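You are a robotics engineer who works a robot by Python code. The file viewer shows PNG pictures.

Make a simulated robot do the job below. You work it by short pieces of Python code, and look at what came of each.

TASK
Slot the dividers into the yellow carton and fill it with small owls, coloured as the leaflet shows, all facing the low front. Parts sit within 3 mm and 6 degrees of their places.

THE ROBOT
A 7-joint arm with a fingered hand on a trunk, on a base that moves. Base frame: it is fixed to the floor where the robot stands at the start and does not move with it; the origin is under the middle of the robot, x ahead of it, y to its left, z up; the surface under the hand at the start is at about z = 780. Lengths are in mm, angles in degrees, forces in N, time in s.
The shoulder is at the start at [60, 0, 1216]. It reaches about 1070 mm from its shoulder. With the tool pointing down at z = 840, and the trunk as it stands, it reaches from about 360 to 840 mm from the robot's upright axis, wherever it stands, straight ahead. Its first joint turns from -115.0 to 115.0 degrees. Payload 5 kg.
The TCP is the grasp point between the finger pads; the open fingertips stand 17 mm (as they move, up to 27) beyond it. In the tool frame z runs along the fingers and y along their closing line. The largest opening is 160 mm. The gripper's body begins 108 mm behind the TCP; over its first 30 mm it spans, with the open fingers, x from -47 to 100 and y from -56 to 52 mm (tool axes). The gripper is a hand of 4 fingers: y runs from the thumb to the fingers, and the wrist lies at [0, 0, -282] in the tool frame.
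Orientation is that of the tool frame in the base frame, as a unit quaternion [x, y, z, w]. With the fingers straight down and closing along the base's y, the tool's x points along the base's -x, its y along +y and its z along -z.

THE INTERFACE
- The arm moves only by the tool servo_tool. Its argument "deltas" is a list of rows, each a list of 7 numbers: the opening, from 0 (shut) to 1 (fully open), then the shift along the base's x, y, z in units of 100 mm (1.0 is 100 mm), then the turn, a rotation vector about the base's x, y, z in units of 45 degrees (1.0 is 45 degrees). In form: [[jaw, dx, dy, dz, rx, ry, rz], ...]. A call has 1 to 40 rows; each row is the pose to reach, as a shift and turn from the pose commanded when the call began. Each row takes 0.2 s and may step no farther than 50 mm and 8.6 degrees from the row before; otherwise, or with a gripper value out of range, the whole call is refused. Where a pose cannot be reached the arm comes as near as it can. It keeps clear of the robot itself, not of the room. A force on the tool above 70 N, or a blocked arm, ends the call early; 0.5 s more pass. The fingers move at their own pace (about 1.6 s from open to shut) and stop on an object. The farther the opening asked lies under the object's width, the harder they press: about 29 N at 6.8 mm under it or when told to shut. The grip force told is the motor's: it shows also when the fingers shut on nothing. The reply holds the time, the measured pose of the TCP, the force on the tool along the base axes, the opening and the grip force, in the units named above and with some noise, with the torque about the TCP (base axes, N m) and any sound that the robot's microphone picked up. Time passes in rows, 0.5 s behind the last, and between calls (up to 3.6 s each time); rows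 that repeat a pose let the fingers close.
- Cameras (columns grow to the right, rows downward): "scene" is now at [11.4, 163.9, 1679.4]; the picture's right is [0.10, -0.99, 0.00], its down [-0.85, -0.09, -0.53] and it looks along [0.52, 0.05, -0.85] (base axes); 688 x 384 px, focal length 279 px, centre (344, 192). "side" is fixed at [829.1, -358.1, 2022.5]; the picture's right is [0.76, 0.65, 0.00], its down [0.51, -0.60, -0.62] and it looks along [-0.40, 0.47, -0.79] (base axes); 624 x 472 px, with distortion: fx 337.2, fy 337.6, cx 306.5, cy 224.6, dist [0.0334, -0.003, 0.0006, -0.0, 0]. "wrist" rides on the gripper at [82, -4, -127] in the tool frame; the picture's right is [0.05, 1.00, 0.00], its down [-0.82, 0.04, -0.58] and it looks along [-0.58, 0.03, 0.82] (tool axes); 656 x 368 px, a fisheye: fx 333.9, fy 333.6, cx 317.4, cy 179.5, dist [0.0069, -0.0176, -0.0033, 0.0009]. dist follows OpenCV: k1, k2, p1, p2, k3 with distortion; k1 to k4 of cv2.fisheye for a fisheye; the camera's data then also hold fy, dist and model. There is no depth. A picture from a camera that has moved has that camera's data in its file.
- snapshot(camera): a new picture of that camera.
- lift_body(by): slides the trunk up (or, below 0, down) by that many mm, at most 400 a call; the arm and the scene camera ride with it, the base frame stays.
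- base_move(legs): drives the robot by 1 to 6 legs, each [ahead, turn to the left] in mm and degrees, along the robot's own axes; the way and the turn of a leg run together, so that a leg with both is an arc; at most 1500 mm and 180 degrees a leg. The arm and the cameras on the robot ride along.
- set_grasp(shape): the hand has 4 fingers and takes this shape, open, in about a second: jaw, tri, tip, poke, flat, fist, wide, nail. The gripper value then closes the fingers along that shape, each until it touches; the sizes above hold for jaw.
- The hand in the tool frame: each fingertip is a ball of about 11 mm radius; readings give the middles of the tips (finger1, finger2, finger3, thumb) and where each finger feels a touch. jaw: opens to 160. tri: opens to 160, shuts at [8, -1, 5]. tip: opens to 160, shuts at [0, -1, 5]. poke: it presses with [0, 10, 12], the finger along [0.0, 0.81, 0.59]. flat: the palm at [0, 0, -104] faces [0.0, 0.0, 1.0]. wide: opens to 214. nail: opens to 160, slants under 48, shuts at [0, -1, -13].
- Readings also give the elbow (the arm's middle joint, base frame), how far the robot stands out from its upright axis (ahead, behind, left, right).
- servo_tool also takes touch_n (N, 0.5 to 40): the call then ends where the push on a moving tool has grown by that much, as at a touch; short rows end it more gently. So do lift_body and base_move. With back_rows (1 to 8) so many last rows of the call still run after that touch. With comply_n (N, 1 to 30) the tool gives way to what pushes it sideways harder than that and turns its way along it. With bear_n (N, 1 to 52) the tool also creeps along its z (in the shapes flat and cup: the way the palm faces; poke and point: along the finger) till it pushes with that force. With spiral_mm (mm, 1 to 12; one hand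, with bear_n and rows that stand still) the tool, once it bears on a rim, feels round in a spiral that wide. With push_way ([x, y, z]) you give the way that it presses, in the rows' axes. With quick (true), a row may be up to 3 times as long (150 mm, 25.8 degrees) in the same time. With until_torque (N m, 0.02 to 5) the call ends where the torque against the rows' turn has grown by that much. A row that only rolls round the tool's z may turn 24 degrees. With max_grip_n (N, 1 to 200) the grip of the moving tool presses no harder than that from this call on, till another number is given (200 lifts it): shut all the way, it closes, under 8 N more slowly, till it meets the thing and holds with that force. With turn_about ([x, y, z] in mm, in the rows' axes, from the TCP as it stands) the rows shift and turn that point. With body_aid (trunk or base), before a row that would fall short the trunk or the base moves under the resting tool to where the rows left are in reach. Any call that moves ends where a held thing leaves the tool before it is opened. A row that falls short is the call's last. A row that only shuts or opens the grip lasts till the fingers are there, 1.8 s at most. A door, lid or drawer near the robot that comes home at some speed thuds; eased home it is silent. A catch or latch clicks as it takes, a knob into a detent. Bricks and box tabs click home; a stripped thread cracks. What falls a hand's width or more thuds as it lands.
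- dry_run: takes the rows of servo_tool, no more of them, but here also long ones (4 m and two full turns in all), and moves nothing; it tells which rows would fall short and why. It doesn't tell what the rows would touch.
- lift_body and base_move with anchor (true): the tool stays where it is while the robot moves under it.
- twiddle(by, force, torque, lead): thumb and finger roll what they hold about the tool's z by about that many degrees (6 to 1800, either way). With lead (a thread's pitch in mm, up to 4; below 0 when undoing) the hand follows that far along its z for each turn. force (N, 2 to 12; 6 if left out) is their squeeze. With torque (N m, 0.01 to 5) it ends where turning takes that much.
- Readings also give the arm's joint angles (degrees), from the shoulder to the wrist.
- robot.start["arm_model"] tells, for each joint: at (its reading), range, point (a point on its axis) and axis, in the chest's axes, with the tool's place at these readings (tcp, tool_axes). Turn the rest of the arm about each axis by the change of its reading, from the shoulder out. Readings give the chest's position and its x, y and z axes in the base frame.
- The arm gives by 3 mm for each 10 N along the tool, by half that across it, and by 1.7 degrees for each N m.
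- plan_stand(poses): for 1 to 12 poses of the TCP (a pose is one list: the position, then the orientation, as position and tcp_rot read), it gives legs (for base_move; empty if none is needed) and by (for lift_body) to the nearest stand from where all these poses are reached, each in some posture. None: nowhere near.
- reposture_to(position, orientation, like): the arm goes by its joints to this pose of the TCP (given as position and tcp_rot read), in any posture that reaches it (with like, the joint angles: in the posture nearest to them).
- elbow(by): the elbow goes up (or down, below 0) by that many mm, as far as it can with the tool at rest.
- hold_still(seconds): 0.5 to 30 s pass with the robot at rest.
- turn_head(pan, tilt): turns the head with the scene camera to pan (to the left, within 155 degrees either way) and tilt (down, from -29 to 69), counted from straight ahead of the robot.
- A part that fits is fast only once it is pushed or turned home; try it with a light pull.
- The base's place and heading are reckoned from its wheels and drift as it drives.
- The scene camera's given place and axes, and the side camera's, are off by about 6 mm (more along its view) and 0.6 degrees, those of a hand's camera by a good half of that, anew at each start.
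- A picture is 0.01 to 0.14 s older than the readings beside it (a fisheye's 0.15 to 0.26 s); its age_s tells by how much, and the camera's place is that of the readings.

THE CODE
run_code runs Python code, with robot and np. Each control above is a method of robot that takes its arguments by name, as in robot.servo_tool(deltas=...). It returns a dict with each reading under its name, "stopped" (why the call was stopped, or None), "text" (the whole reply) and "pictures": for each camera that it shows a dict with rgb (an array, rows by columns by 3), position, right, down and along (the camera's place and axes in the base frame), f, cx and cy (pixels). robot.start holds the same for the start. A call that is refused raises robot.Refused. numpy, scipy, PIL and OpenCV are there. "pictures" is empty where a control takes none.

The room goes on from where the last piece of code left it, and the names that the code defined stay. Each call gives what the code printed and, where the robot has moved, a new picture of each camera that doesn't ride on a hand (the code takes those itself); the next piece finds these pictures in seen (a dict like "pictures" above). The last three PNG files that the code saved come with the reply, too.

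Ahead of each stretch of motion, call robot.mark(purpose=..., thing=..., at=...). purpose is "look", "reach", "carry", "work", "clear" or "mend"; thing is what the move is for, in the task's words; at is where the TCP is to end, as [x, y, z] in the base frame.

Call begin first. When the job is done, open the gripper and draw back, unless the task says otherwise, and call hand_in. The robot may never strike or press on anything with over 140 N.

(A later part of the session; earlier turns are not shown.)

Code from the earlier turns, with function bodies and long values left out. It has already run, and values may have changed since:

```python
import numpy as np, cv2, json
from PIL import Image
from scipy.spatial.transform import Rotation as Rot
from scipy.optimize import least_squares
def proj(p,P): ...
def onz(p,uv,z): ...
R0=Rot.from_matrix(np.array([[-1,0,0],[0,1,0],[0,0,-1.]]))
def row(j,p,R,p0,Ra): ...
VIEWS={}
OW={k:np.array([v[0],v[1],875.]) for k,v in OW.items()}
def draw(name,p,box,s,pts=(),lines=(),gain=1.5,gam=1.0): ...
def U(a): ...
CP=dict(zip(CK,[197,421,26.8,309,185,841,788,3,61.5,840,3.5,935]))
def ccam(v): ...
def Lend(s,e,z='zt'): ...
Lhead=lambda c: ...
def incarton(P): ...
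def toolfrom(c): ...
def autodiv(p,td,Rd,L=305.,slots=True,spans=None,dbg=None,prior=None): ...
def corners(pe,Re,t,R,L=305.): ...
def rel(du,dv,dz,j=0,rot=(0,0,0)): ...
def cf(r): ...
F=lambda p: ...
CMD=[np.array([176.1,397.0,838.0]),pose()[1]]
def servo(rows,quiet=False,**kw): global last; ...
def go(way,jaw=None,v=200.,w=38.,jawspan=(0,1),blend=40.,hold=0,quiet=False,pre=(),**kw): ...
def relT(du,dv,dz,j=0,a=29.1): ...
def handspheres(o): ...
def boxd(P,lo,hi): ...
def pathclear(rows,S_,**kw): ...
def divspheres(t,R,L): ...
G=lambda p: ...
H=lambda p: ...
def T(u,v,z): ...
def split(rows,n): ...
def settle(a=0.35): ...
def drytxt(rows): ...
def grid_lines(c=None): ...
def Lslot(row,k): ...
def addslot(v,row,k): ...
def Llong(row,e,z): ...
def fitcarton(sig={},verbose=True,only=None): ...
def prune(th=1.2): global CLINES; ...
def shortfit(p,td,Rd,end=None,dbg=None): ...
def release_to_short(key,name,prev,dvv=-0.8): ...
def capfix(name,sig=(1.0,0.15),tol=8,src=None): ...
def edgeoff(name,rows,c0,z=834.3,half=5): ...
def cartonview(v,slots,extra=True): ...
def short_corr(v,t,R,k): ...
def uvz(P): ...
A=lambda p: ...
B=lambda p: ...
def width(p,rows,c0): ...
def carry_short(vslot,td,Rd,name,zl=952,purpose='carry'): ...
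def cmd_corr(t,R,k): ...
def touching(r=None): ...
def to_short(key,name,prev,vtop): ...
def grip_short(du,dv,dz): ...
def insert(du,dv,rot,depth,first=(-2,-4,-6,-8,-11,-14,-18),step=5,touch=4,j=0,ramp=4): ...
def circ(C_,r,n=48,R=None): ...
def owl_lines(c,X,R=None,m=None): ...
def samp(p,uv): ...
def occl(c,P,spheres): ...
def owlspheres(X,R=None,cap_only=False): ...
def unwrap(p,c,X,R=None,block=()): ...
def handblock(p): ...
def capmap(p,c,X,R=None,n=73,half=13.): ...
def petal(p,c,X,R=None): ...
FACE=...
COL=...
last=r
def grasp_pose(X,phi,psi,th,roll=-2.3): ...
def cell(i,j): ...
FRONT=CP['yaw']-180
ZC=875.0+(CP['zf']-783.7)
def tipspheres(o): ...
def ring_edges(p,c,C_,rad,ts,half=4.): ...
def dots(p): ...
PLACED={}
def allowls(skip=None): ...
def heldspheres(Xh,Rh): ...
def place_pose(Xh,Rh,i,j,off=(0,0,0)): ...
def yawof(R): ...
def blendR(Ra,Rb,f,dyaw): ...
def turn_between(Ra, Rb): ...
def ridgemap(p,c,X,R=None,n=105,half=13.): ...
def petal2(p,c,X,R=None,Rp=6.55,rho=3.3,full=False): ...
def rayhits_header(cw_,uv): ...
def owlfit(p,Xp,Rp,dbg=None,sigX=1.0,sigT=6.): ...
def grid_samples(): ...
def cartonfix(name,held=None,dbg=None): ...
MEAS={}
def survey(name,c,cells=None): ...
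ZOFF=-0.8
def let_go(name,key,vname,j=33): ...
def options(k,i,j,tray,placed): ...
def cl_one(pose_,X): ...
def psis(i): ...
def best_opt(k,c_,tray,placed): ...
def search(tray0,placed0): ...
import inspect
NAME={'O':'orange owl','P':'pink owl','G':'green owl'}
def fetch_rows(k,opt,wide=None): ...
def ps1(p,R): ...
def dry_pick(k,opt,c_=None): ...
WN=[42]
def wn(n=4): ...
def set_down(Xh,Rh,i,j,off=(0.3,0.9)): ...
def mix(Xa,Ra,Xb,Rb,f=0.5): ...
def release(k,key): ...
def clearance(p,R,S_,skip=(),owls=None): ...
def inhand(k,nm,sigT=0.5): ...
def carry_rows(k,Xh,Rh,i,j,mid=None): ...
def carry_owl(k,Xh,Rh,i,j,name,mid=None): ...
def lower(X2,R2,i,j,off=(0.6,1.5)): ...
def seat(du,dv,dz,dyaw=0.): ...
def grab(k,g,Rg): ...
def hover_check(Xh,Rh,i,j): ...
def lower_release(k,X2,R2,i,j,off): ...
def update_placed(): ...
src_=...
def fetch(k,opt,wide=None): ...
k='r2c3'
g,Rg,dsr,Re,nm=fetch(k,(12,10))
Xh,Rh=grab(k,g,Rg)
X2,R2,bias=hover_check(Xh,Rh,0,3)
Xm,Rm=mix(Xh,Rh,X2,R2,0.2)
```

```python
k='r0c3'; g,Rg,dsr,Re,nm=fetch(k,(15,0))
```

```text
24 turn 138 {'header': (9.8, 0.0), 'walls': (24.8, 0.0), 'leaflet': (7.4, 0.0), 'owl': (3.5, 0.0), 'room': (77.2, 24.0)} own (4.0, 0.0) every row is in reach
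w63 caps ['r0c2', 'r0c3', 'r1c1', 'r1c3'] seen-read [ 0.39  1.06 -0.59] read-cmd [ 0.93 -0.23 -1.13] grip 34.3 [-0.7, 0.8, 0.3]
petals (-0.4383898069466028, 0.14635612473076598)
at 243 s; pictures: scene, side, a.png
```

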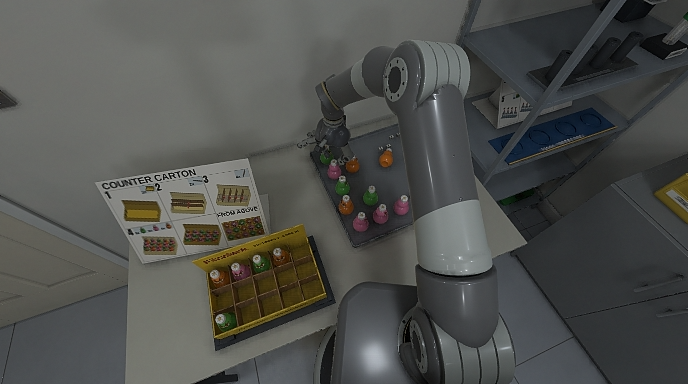

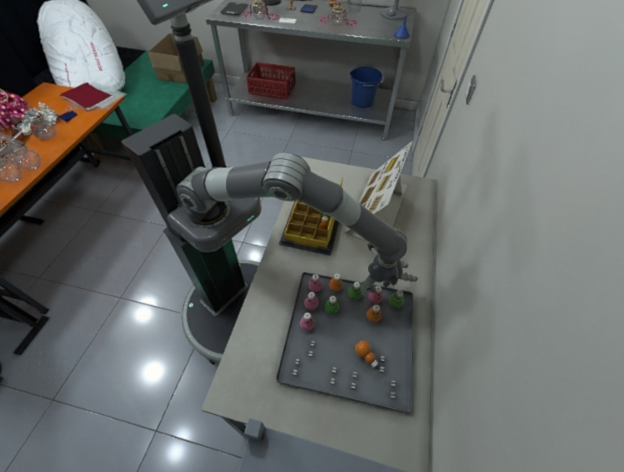

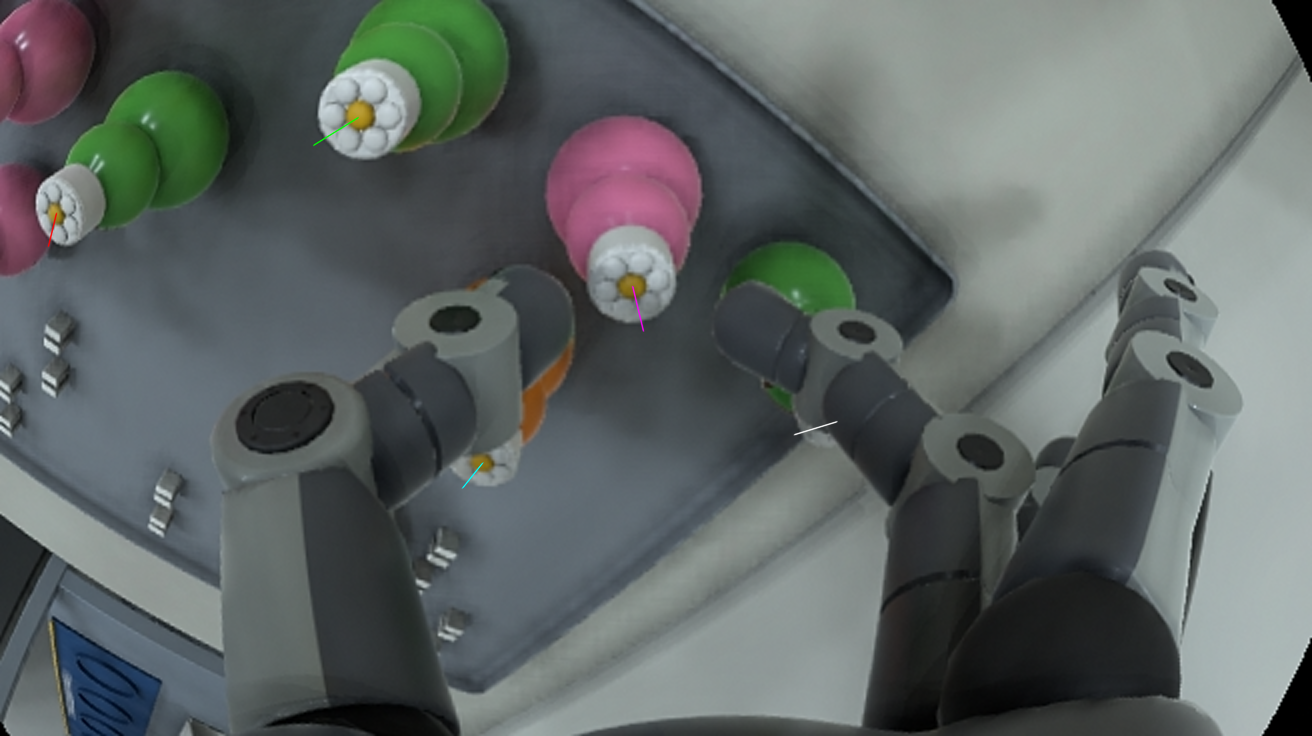

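```python
Xh,Rh=grab(k,g+[-0.6,-0.6,0.7],Rg); r=carry_owl(k,Xh,Rh,1,0,'pink owl'); X2,R2,bias=hover_check(Xh,Rh,1,0)
```

```text
down [ 1.43  0.37 -0.23] [0.2, 1.3, 0.0]
grip 20.2 15.2 touch [None, [-0.6, 10.4, 5.1], None, [0.3, -11.3, 4.2]] [-0.4, -0.8, 0.7]
w64 caps ['r0c2', 'r1c1', 'r1c3'] seen-cmd [ 0.77 -0.97 -0.5 ] [-0.01 -0.01 -0.1 ]
owl in hand: dot [-0.01 -1.12 -1.93] moved [-0.86 -1.93  0.31] tilt [ 0.87 -0.03] yaw -1.3 (q 0.17) edges 38 med 0.32
25 turn -141 {'header': (38.5, 17.7), 'walls': (81.2, 25.0), 'leaflet': (52.3, 25.0), 'owl': (16.0, 0.0), 'room': (78.0, 3.0)} {'header': (53.3, 15.3), 'walls': (18.3, 25.0), 'leaflet': (114.9, 17.0), 'owl': (20.9, 6.0), 'room': (182.1, 0.0)} every row is in reach
stopped: None | ypr [-167.14, -0.15, 1.37] | {'clock': 251.8, 'position': [143.3, 530.0, 941.2], 'wrist_force': [-0.5, 0.1, -0.2], 'torque': [0.02, -0.04, -0.01], 'grip_width': 19.5, 'finger_force': 15.0, 'fingertips': [[29.5, 94.7, 5.5], [0.2, 16.6, 6.9], [-29.7, 94.0, 3.4], [0.5, -22.1, 2.8]]}
    ['touch: [-, [0.5, 10.2, 4.9], -, [-0.3, -12.1, 3.5]]']
   read-cmd [ 0.65 -1.15 -0.67] [ 0.09 -0.04  0.05]
owl in hand: dot [-0.04 -0.63 -1.82] moved [-0.04  0.49  0.11] tilt [-1.84  0.91] yaw -0.6 (q 0.13) edges 34 med 0.22
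grid fix w65 [ 0.64  0.31 -0.17  0.06 -0.01  0.07] n 66 med 0.16
w65 seen-read (u,v,z) [ 0.12 -0.91  0.36] read-cmd [ 0.06 -1.32 -0.67]
  cell (2, 0) du -2.6 dv -0.5 yaw +0.2 (q 0.10, el 52)
at 252 s; pictures: scene, side, a.png
```

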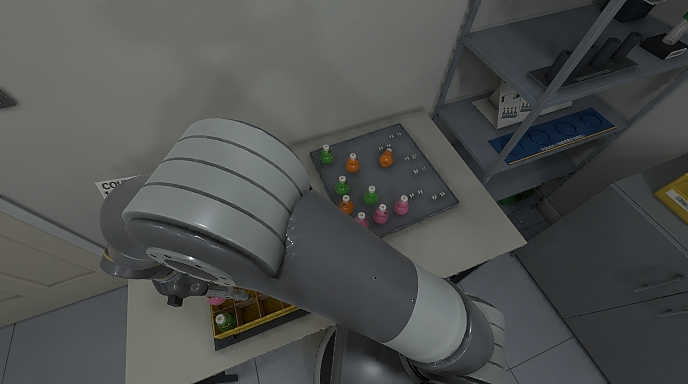

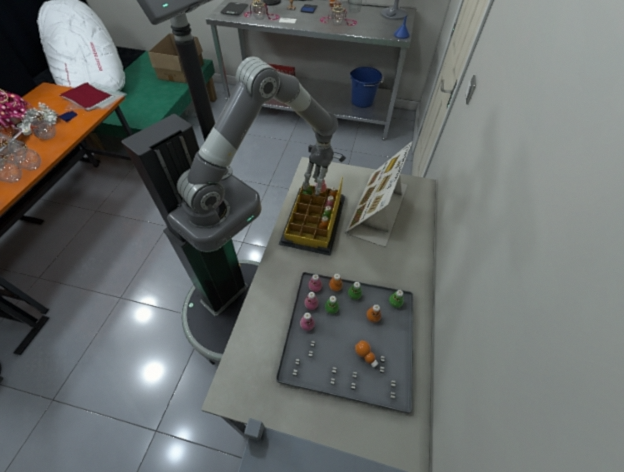

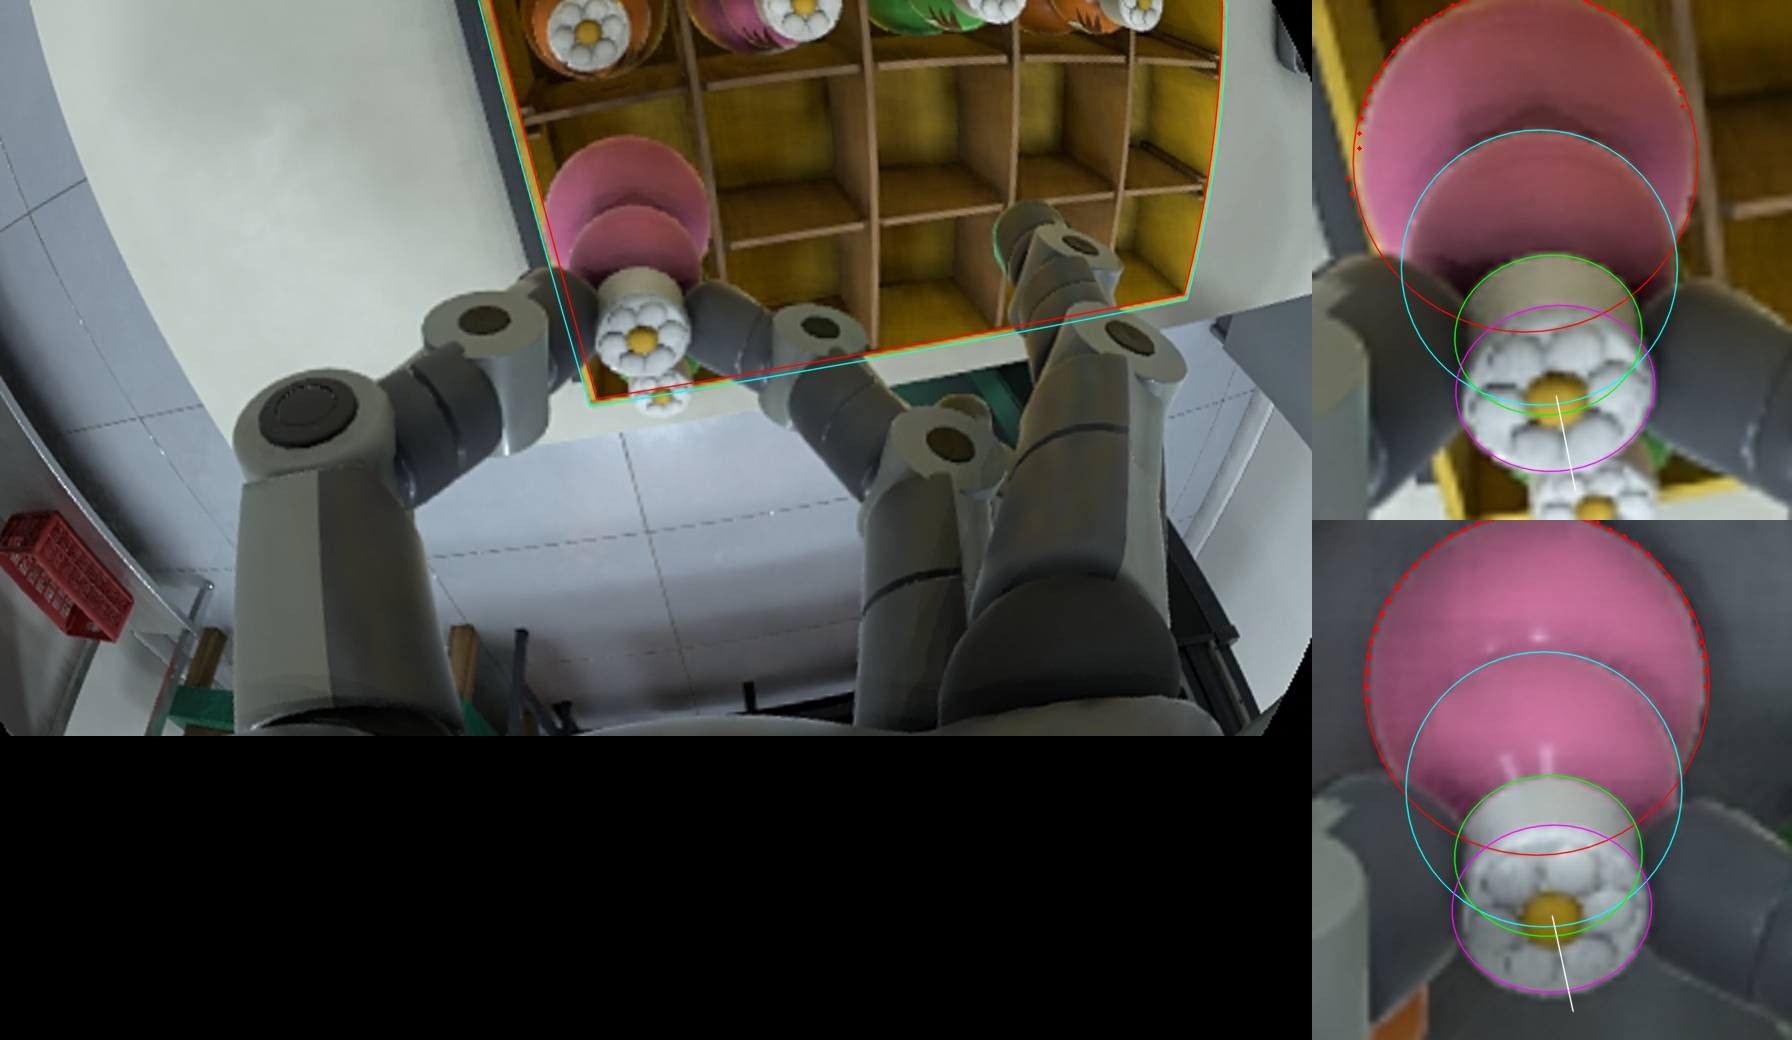

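```python
pf=lower_release(k,X2,R2,1,0,(0.0,0.7))
```

```text
correction [  0.13   1.11 -59.88] [-2.05 -0.03  0.65]
{'header': (53.3, 16.0), 'walls': (19.3, 16.0), 'leaflet': (44.2, 16.0), 'owl': (33.2, 16.0), 'room': (411.3, 4.0)}
stopped: stopped in row 16: the force on the tool changed by as much as was asked; the commanded pose now lies on the row's line, as far along as the tool got | ypr [-166.81, -0.62, 3.39] | {'clock': 255.7, 'position': [140.7, 532.8, 880.3], 'wrist_force': [-0.4, 0.1, 1.3], 'torque': [0.01, 0.04, 0.02], 'grip_width': 19.5, 'finger_force': 14.9, 'fingertips': [[29.5, 94.7, 5.5], [0.2, 16.6, 6.9], [-29.7, 94.0, 3.4], [0.5, -22.1, 2.8]]}
    ['touch: [-, [0.1, 10.7, 4.8], -, [0.5, -11.4, 4.4]]']
   read-cmd [-1.58  0.6   0.01] [ 0.07 -0.01 -0.25]
force [-0.4, 0.1, 1.3] height over the floor by command -1.7, by reading -1.7
grid fix w66 [ 0.98  1.09  0.06  0.07 -0.11 -0.04] n 52 med 0.08
seen-cmd (u,v,z) [-1.93 -0.45  0.49] read-cmd [-1.14  1.25  0.01] grip 19.5 stopped in row 16: the force on the tool changed by as much as was asked; the commanded pose now lies on the row's line, as far along as the tool got
  cell (1, 0) du -1.8 dv +0.1 yaw -0.1 (q 0.14, el 56)
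owl in hand: dot [-0.26 -0.48 -1.67] moved [-0.22  0.15  0.16] tilt [ 0.19 -0.34] yaw +0.2 (q 0.14) edges 32 med 0.55
foot off [-2.5   0.11 -1.35] tilt [-153.41   -0.21    0.02]
opened 33.4 [[30.4, 124.2, -14.6], [0.2, 26.7, 5.7], [-29.8, 121.7, -11.9], [0.2, -29.0, 3.9]] touch None [0.2, 0.2, -0.4]
grid fix w67 [ 1.1   1.1   0.02  0.06 -0.13 -0.05] n 53 med 0.14
  cell (0, 0) du -0.5 dv -1.4 yaw +0.5 (q 0.19, el 80)
  cell (1, 0) du -2.6 dv +0.0 yaw -0.0 (q 0.17, el 56)
at 257 s; pictures: scene, side, a.png
```

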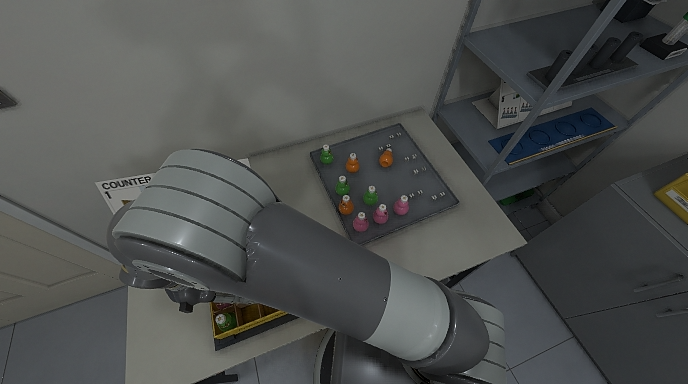

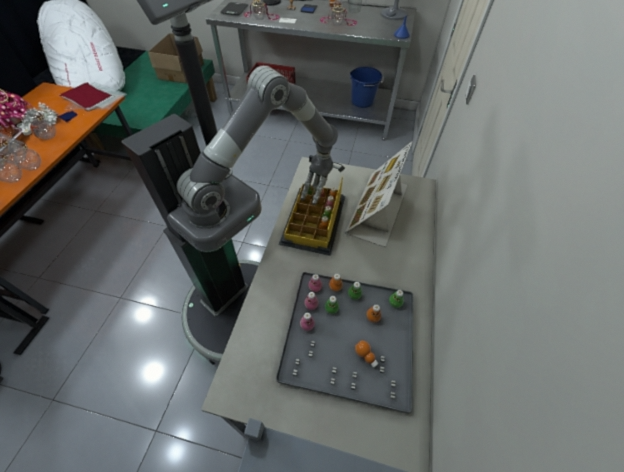

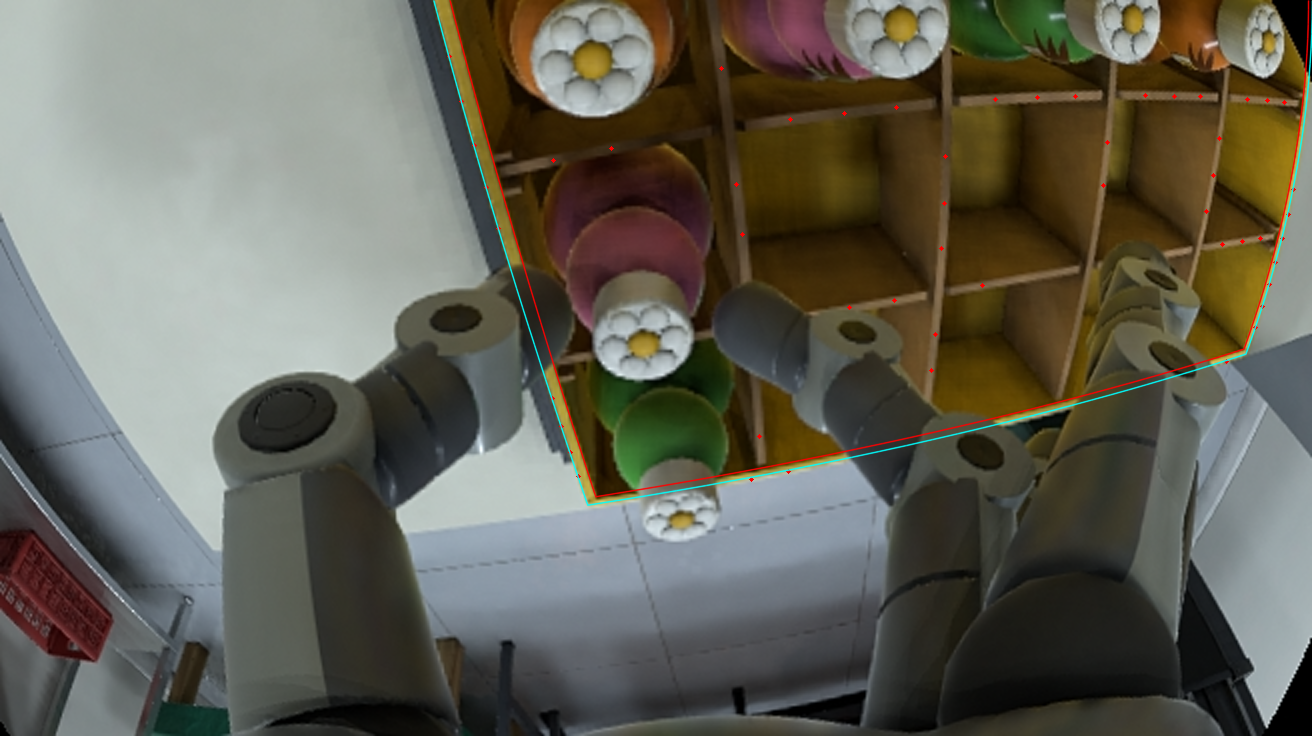

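```python
SINCE={(0,0):42,(0,1):47,(2,0):52,(0,2):57,(0,3):62,(1,0):67}
CF={}
def cf_view(nm):
    if nm not in CF:
        p=VIEWS[nm]; held=None
        o=float(p['tips'][1,1]-p['tips'][3,1]-22)
        if o<25: held=p['tcp']+p['R'].apply([0,0,-2.])
        import io,contextlib
        with contextlib.redirect_stdout(io.StringIO()): c,n=cartonfix(nm,held=held)
        CF[nm]=(c,n,dots(p))
    return CF[nm]
def triang(verbose=True,minel=25):
    obs=[]
    for w in range(42,WN[0]+1):
        nm='w%d'%w
        if nm not in VIEWS or abs(incarton(VIEWS[nm]['tcp'])[0][1])>170: continue
        c,n,d=cf_view(nm)
        if n<20 or not len(d): continue
        for key,s in SINCE.items():
            if w<s: continue
            X=cell(*key)+[0,0,ZOFF]; uv=proj(c,X)[0]; e=np.linalg.norm(d[:,:2]-uv,axis=1); V=c['position']-X; el=np.degrees(np.arcsin(V[2]/np.linalg.norm(V)))
            if e.min()<12 and 12<uv[0]<644 and 8<uv[1]<358 and el>minel: obs.append((key,nm,c,d[e.argmin(),:2],el))
    keys=list(SINCE)
    def Xof(x,key): n=keys.index(key); return cell(*key)+x[1+2*n]*U(CP['yaw'])+x[2+2*n]*U(CP['yaw']+90)+[0,0,x[0]]
    def f(x): return np.r_[np.concatenate([(proj(c,Xof(x,key))[0]-uv)/0.6 for key,nm,c,uv,el in obs]),x[1:]/30]
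    s=least_squares(f,np.zeros(1+2*len(keys)),loss='soft_l1'); x=s.x
    print('dot height rel. ZC %.2f (ZOFF %.2f)'%(x[0],ZOFF))
    for n,key in enumerate(keys):
        print(key,'du %+.1f dv %+.1f'%tuple(x[1+2*n:3+2*n]),[(nm,int(el),tuple(np.round(incarton(onz(c,uv,ZC+x[0])[0])[0][:2]-incarton(cell(*key))[0][:2],1).tolist())) for k_,nm,c,uv,el in obs if k_==key] if verbose else '')
    return x
x=triang()
```

```text
dot height rel. ZC 0.19 (ZOFF -0.80)
(0, 0) du -0.2 dv -1.5 [('w42', 68, (0.0, -1.2)), ('w45', 66, (-0.0, -1.5)), ('w50', 41, (0.3, -1.3)), ('w51', 30, (0.7, -1.4)), ('w52', 30, (0.4, -1.4)), ('w55', 56, (-0.1, -1.7)), ('w56', 45, (-0.2, -2.0)), ('w57', 45, (-0.3, -1.9)), ('w60', 45, (-0.1, -1.8)), ('w61', 35, (-0.3, -1.7)), ('w62', 35, (-0.3, -1.9)), ('w65', 82, (-0.4, -1.4)), ('w66', 80, (-0.3, -1.5)), ('w67', 80, (-0.4, -1.5))]
(0, 1) du -0.9 dv +1.1 [('w47', 66, (-0.7, 1.1)), ('w50', 40, (-0.5, 1.5)), ('w51', 29, (-0.2, 1.1)), ('w52', 29, (-0.2, 1.3)), ('w55', 67, (-0.8, 1.0)), ('w60', 55, (-0.7, 0.9)), ('w61', 45, (-0.9, 1.0)), ('w62', 45, (-0.9, 0.8)), ('w66', 64, (-0.9, 1.2)), ('w67', 64, (-1.0, 1.1))]
(2, 0) du -1.6 dv -0.4 [('w52', 54, (-1.5, -0.3)), ('w61', 27, (-0.8, -1.3)), ('w65', 52, (-1.8, -0.5)), ('w66', 40, (-1.7, -0.4)), ('w67', 40, (-1.8, -0.4))]
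(0, 2) du +0.8 dv +0.7 [('w57', 65, (0.9, 0.8)), ('w60', 66, (1.1, 0.6)), ('w66', 45, (0.8, 0.7)), ('w67', 45, (0.8, 0.6))]
(0, 3) du -0.0 dv +1.1 [('w62', 66, (0.2, 1.1)), ('w66', 34, (-0.2, 1.0)), ('w67', 34, (-0.2, 0.9))]
(1, 0) du -1.9 dv -0.0 [('w67', 56, (-1.9, -0.0))]
at 257 s; pictures: none, as the robot has not moved
```

```python
ZOFF=0.2
for n,key in enumerate(SINCE): MEAS[key].append(('tri',x[1+2*n],x[2+2*n],MEAS[key][-1][3],0,0))
def place(k,X2,R2,i,j,off=(0.8,0.2),aim=(0.4,0.0)):
    pf,Rf=place_pose(X2,R2,i,j,(off[0],off[1],0)); p0,Ra=CMD[0].copy(),CMD[1]; H=p0[2]-pf[2]
    print('correction',incarton(pf)[0]-incarton(p0)[0],(Rf*Ra.inv()).as_rotvec(degrees=True))
    hs=list(np.arange(H-3,6,-5.))+[4.5,3.,3.]; rows=[]
    for n,h in enumerate(hs):
        f=min(1,(n+1)/4); q=p0+(pf-p0)*f; q[2]=pf[2]+h
        rows.append(row(0,q,Rot.from_rotvec((Rf*Ra.inv()).as_rotvec()*f)*Ra,p0,Ra))
    a=pathclear(rows,tipspheres(20),owls=allowls()); print(a); assert a['header'][0]>3 and a['owl'][0]>1
    r=servo(rows,touch_n=2.0,quiet=True); assert not r['stopped']
    nm=wn(6); p=VIEWS[nm]; c,n=cartonfix(nm,held=CMD[0]+CMD[1].apply(X2),dbg='a.png'); pe,Re=toolfrom(c)
    Xe=pe+Re.apply(X2); d=dots(p); e=np.linalg.norm(d[:,:2]-proj(c,Xe)[0],axis=1); assert e.min()<6,e.min()
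    Xv=onz(c,d[e.argmin(),:2],Xe[2])[0]; o=incarton(Xv)[0]-incarton(cell(i,j))[0]; a_,q=petal2(p,c,Xv,Rot.from_euler('z',FRONT,degrees=True),6.3,3.2)
    print('before seating: off',o,'yaw %+.1f'%a_,'pred yaw %+.1f'%((yawof(Re*R2*R0)-FRONT+180)%360-180),'force',r['wrist_force'])
    assert np.hypot(o[0],o[1])<3.5 and 1<o[2]<6.5 and abs(a_)<5
    seat(aim[0]-o[0],aim[1]-o[1],-(o[2]+1.0),-0.6*a_ if abs(a_)>1.2 else 0)
    release(k,(i,j)); SINCE[(i,j)]=WN[0]
k='r1c1'; g,Rg,dsr,Re,nm=fetch(k,(25,0))
```

```text
20 turn 76 {'header': (40.1, 7.7), 'walls': (18.0, 0.0), 'leaflet': (44.2, 2.0), 'owl': (34.9, 0.0), 'room': (233.6, 20.0)} own (3.9, 0.0) every row is in reach
w68 caps ['r0c0', 'r1c1', 'r1c3', 'r2c0'] seen-read [-0.24  0.07 -1.01] read-cmd [ 1.45 -0.88  0.14] grip 33.0 [0.7, -0.8, 0.9]
petals (-0.25350860796264385, 0.14841429079753338)
at 262 s; pictures: scene, side, a.png
```

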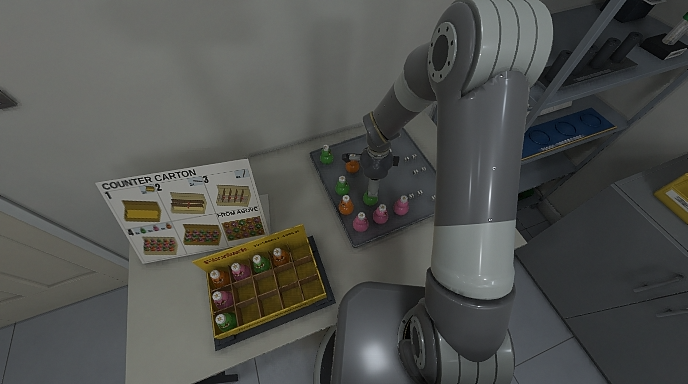

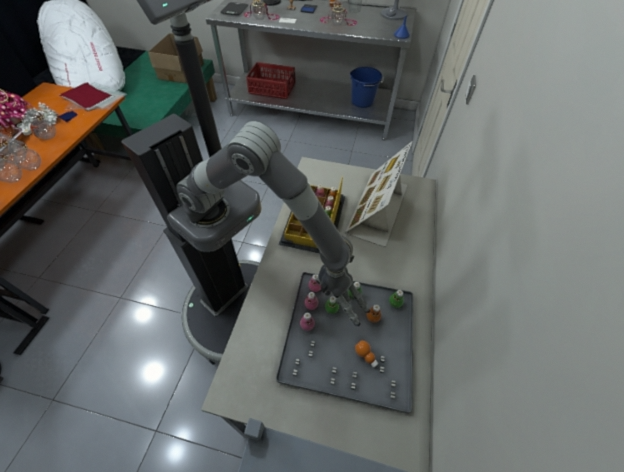

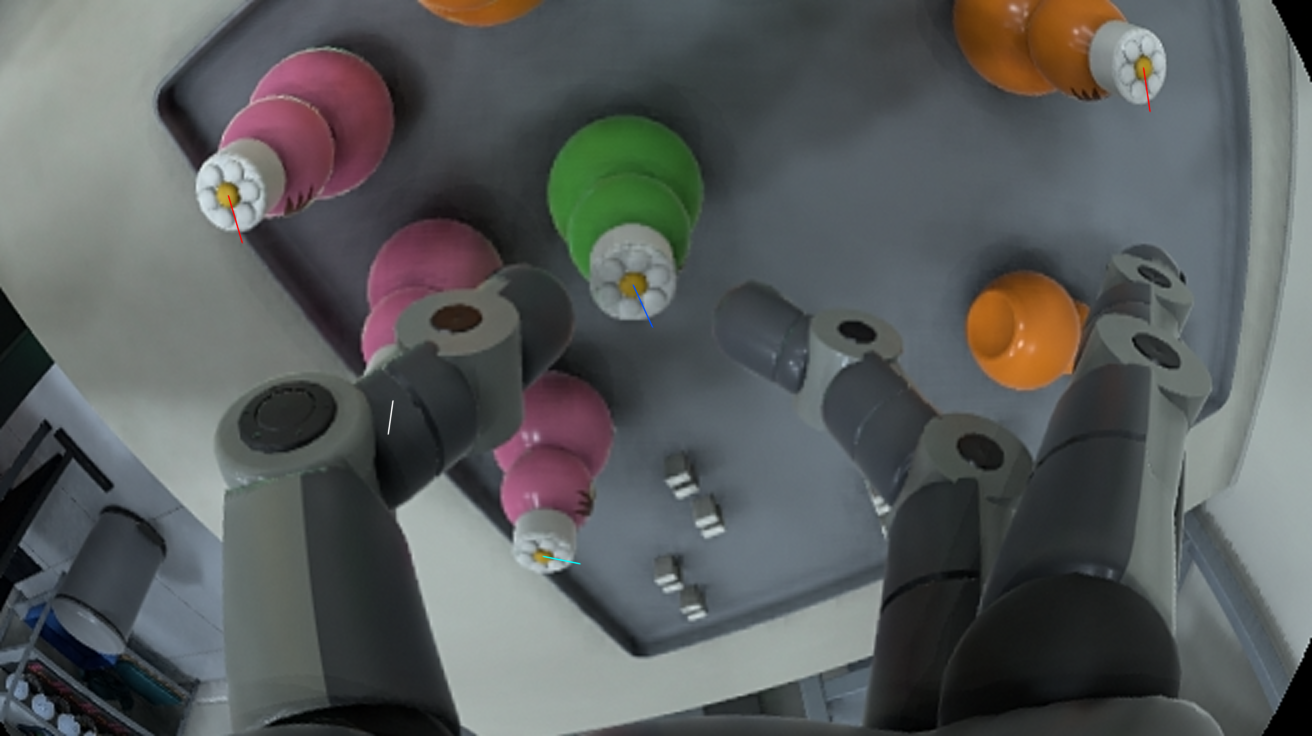

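```python
Xh,Rh=grab(k,g+[-0.3,0.2,0.5],Rg); r=carry_owl(k,Xh,Rh,1,1,'green owl'); X2,R2,bias=hover_check(Xh,Rh,1,1); print(last['joint_angles'] if 'joint_angles' in last else [l for l in last['text'].split('\n') if 'joint' in l])
```

```text
down [ 0.65 -0.58 -1.66] [0.2, -1.0, -0.3]
grip 19.4 14.7 touch [None, [1.0, 11.6, 4.9], None, [0.0, -11.1, 4.9]] [0.0, 1.8, -0.1]
w69 caps ['r0c0', 'r1c3', 'r2c0'] seen-cmd [ 0.42 -0.47 -1.39] [-0.    0.02  0.05]
owl in hand: dot [-0.35  0.44 -3.46] moved [-0.61  1.04 -0.07] tilt [-0.55  0.34] yaw +1.3 (q 0.16) edges 35 med 0.33
18 turn -89 {'header': (64.5, 18.0), 'walls': (92.9, 18.0), 'leaflet': (54.3, 18.0), 'owl': (31.8, 0.0), 'room': (233.8, 3.0)} {'header': (53.7, 11.0), 'walls': (48.1, 11.3), 'leaflet': (116.3, 12.7), 'owl': (19.5, 6.3), 'room': (341.1, 0.0)} every row is in reach
stopped: None | ypr [-179.44, -0.47, 2.98] | {'clock': 269.4, 'position': [171.6, 477.2, 941.9], 'wrist_force': [0.5, 0.2, 0.0], 'torque': [-0.02, 0.01, 0.03], 'grip_width': 19.6, 'finger_force': 15.2, 'fingertips': [[29.6, 106.5, 0.4], [0.1, 18.5, 6.5], [-30.1, 98.3, 3.7], [0.1, -21.0, 2.6]]}
    ['touch: [-, [1.2, 11.1, 4.6], -, [0.2, -11.4, 3.8]]']
   read-cmd [1.06 0.06 1.61] [-0.06  0.39  0.13]
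owl in hand: dot [-0.34  0.74 -3.09] moved [0.01 0.31 0.37] tilt [-0.01  0.69] yaw +0.5 (q 0.16) edges 38 med 0.27
grid fix w70 [ 0.44  1.13  1.19  0.09 -0.05  0.14] n 61 med 0.21
w70 seen-read (u,v,z) [-1.44  0.11 -0.92] read-cmd [ 0.98 -0.42  1.61]
  cell (0, 0) du -0.2 dv -1.7 yaw +0.5 (q 0.17, el 64)
  cell (0, 1) du -0.9 dv +1.1 yaw -1.2 (q 0.20, el 80)
  cell (2, 0) du -2.6 dv -1.3 yaw -1.8 (q 0.02, el 47)
['joint angles: [-72.6, 33.1, 5.4, 111.4, -16.9, 45.1, 159.0]', "joints allow a turn about the tool's z of: [40.0, -360.0]"]
at 269 s; pictures: scene, side, a.png
```

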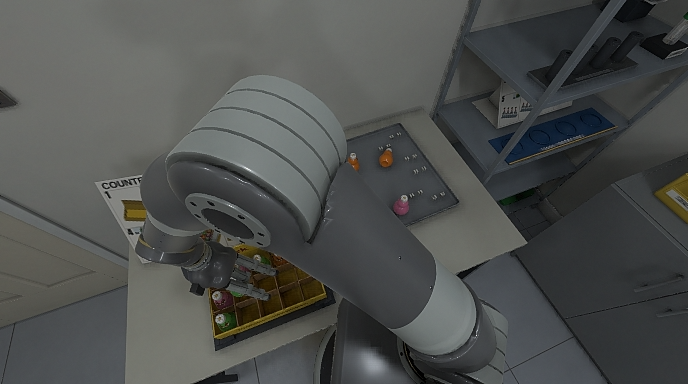

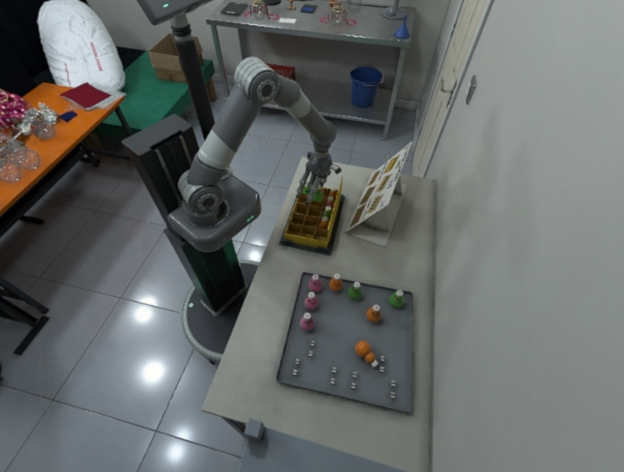

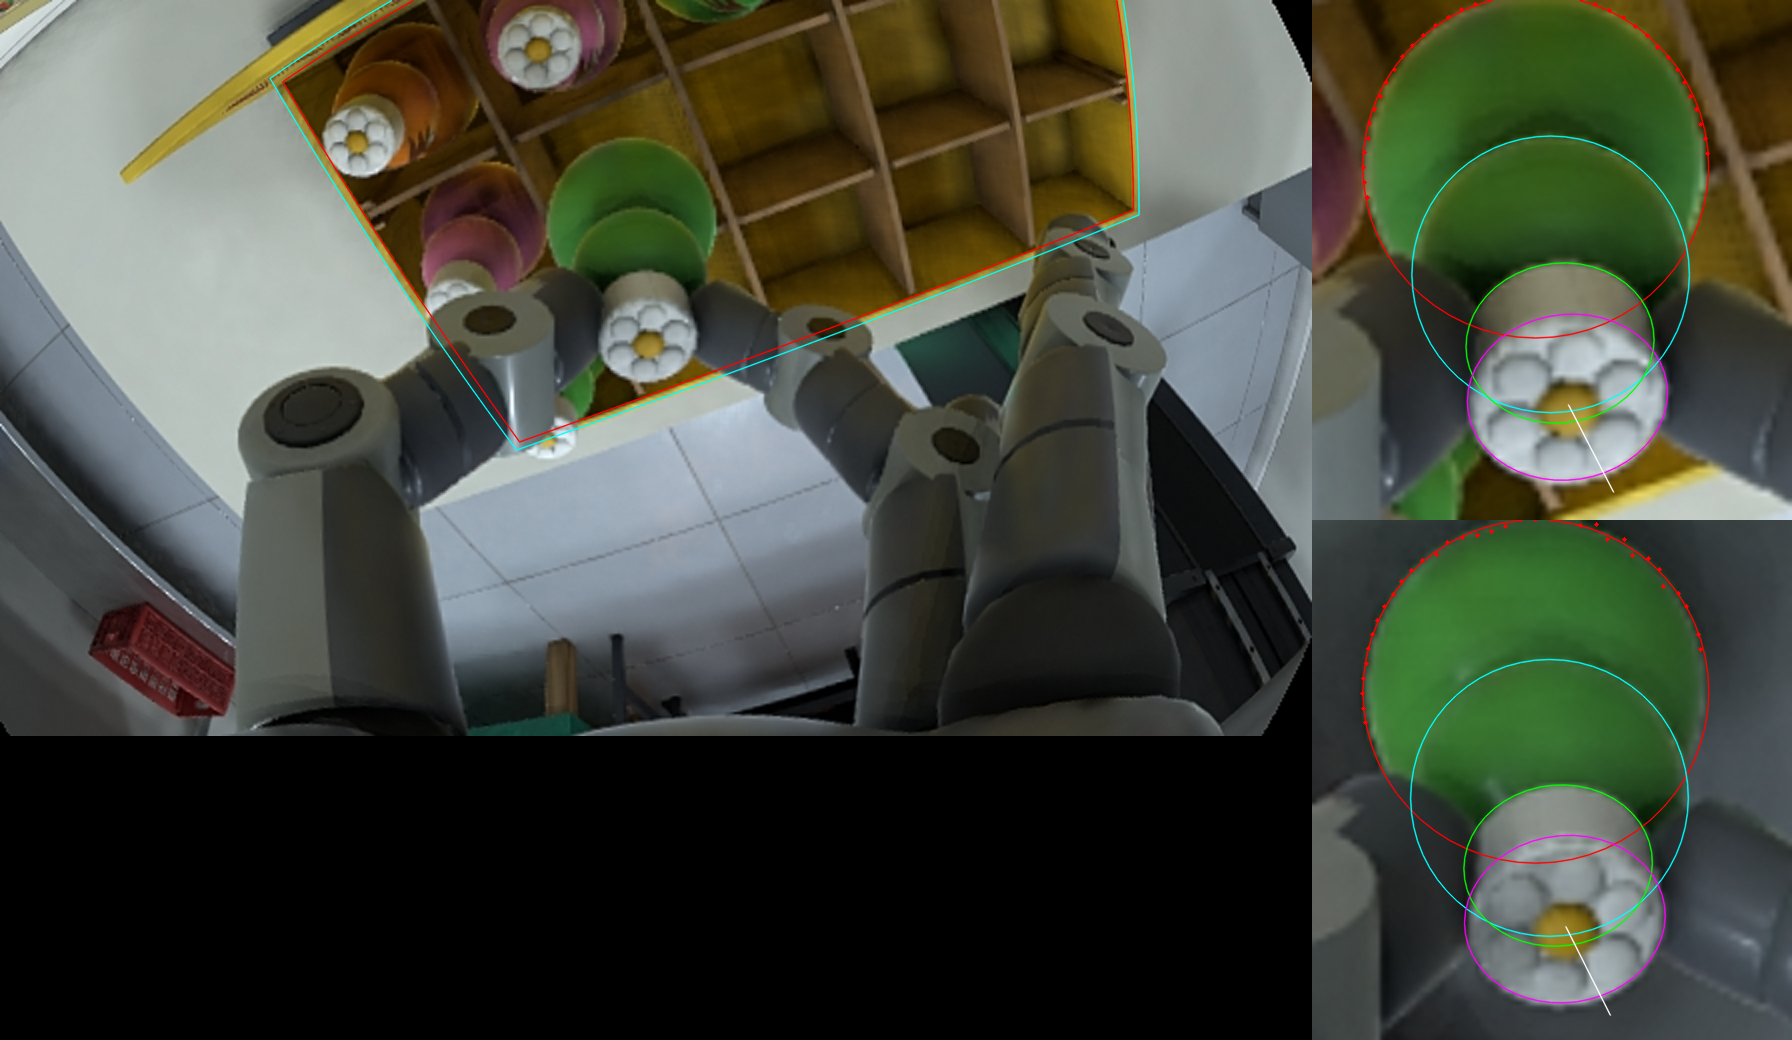

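```python
MEAS[(2,0)].pop()
exec(inspect.getsource(survey).replace("        MEAS.setdefault","        if q<0.07: continue\n        MEAS.setdefault"))
place(k,X2,R2,1,1)
```

```text
correction [  0.9    0.49 -59.65] [-0.32  0.61 -0.46]
{'header': (48.5, 10.3), 'walls': (39.3, 13.0), 'leaflet': (47.0, 5.7), 'owl': (15.7, 14.0), 'room': (417.7, 14.0)}
grid fix w71 [ 1.04  0.63  0.52  0.16 -0.15  0.1 ] n 60 med 0.22
before seating: off [ 1.15 -1.42  2.98] yaw -0.1 pred yaw -0.1 force [-0.5, 0.9, -0.2]
seated: force [-0.2, -0.4, 0.4] None grip 19.6
opened 33.1 [[30.5, 123.2, -14.2], [-0.8, 26.5, 5.9], [-30.3, 123.4, -12.5], [-0.7, -28.3, 3.8]] touch None [-0.1, -0.2, -0.6]
grid fix w72 [ 1.3   1.45  0.57  0.17 -0.14  0.11] n 57 med 0.20
  cell (0, 0) du -0.4 dv -1.8 yaw +1.0 (q 0.19, el 54)
  cell (0, 1) du -1.0 dv +1.0 yaw -0.9 (q 0.19, el 75)
  cell (1, 1) du +0.3 dv +0.4 yaw +0.5 (q 0.16, el 55)
at 275 s; pictures: scene, side, a.png
```

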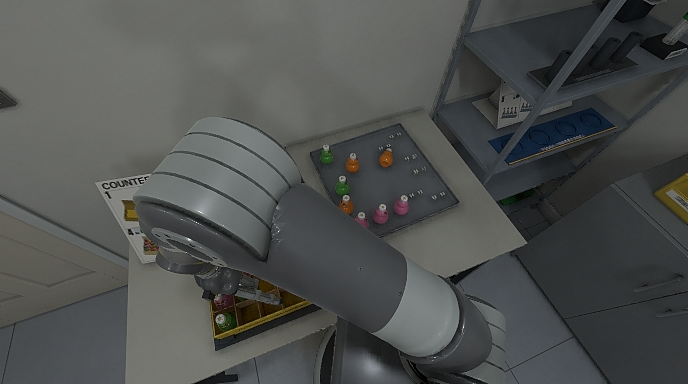

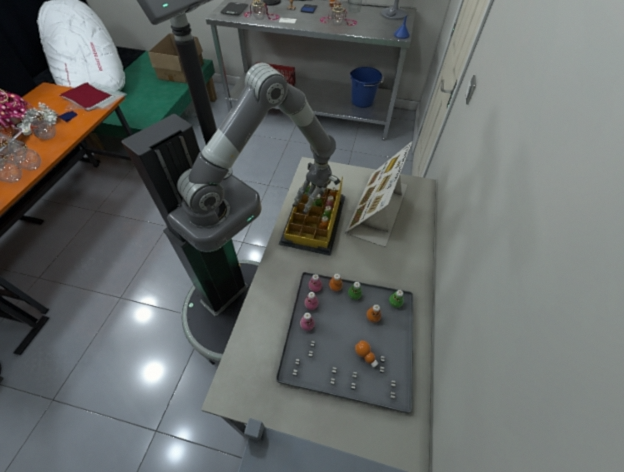

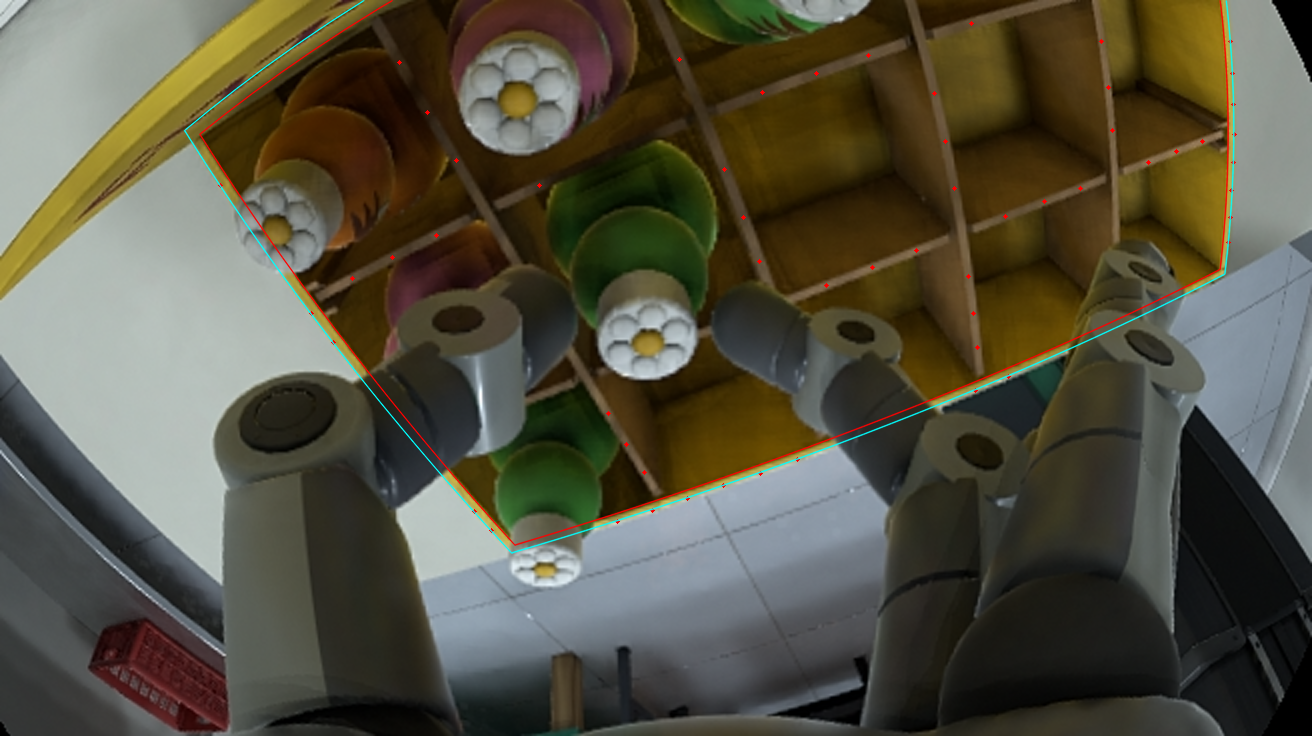

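```python
def pick_carry(k,opt,i,j,wide=None,mid=None):
    g,Rg,dsr,Re,nm=fetch(k,opt,wide); Image.open('a.png').save('b.png')
    e=np.array(last['position'])-CMD[0]
    Xh,Rh=grab(k,g-0.6*dsr*[1,1,0]-0.3*e+[0,0,0.5],Rg); carry_owl(k,Xh,Rh,i,j,NAME[COL[k]],mid); X2,R2,bias=hover_check(Xh,Rh,i,j)
    return Xh,Rh,X2,R2
k='r1c3'; Xh,Rh,X2,R2=pick_carry(k,(25,0),1,2)
```

```text
21 turn 95 {'header': (47.9, 1.0), 'walls': (35.4, 0.0), 'leaflet': (47.8, 2.0), 'owl': (9.7, 0.0), 'room': (70.9, 20.0)} own (2.7, 0.0) every row is in reach
w73 caps ['r0c1', 'r0c2', 'r1c0', 'r1c3'] seen-read [ 1.15  1.54 -0.11] read-cmd [-2.14 -2.24 -0.49] grip 33.7 [0.4, -0.9, 0.2]
petals (-0.6087444974883276, 0.136375649804106)
down [ 1.21  0.11 -1.83] [-1.0, -0.3, 0.1]
grip 18.6 15.3 touch [None, [1.1, 9.7, 5.8], None, [0.5, -12.7, 3.7]] [-0.3, 0.0, -0.2]
w74 caps ['r0c1', 'r0c2', 'r1c0'] seen-cmd [ 0.4  -0.23 -0.98] [-0.13 -0.21 -0.15]
owl in hand: dot [-0.33 -0.28 -2.59] moved [-0.83  0.51  0.25] tilt [0.32 0.15] yaw +1.5 (q 0.12) edges 38 med 0.47
20 turn -95 {'header': (65.0, 20.0), 'walls': (92.6, 20.0), 'leaflet': (55.0, 20.0), 'owl': (50.0, 20.0), 'room': (71.1, 0.0)} {'header': (54.9, 14.3), 'walls': (46.7, 14.7), 'leaflet': (118.8, 15.7), 'owl': (17.2, 6.7), 'room': (181.4, 3.0)} every row is in reach
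stopped: None | ypr [-179.89, -0.35, 2.06] | {'clock': 287.7, 'position': [197.8, 419.8, 940.4], 'wrist_force': [-0.2, -0.3, 0.2], 'torque': [-0.02, -0.01, 0.01], 'grip_width': 18.6, 'finger_force': 14.8, 'fingertips': [[29.4, 95.4, 5.0], [-0.2, 18.2, 6.0], [-30.6, 94.9, 4.0], [0.0, -22.3, 3.5]]}
    ['touch: [-, [0.2, 10.7, 5.1], -, [0.8, -12.5, 4.4]]']
   read-cmd [-0.5  -1.29 -0.79] [ 0.21 -0.07  0.15]
owl in hand: dot [-0.07 -0.15 -2.59] moved [0.26 0.13 0.  ] tilt [-0.81  0.01] yaw -0.4 (q 0.15) edges 37 med 0.69
grid fix w75 [ 0.23  0.43  1.09  0.07 -0.04  0.19] n 58 med 0.18
w75 seen-read (u,v,z) [-0.31 -0.44 -1.08] read-cmd [-1.02 -0.93 -0.79]
  cell (0, 0) du -0.4 dv -1.8 yaw +0.5 (q 0.15, el 50)
  cell (0, 1) du -1.0 dv +0.8 yaw -1.4 (q 0.17, el 63)
  cell (0, 2) du +0.8 dv +0.6 yaw -0.0 (q 0.19, el 79)
at 288 s; pictures: scene, side, b.png, a.png
```

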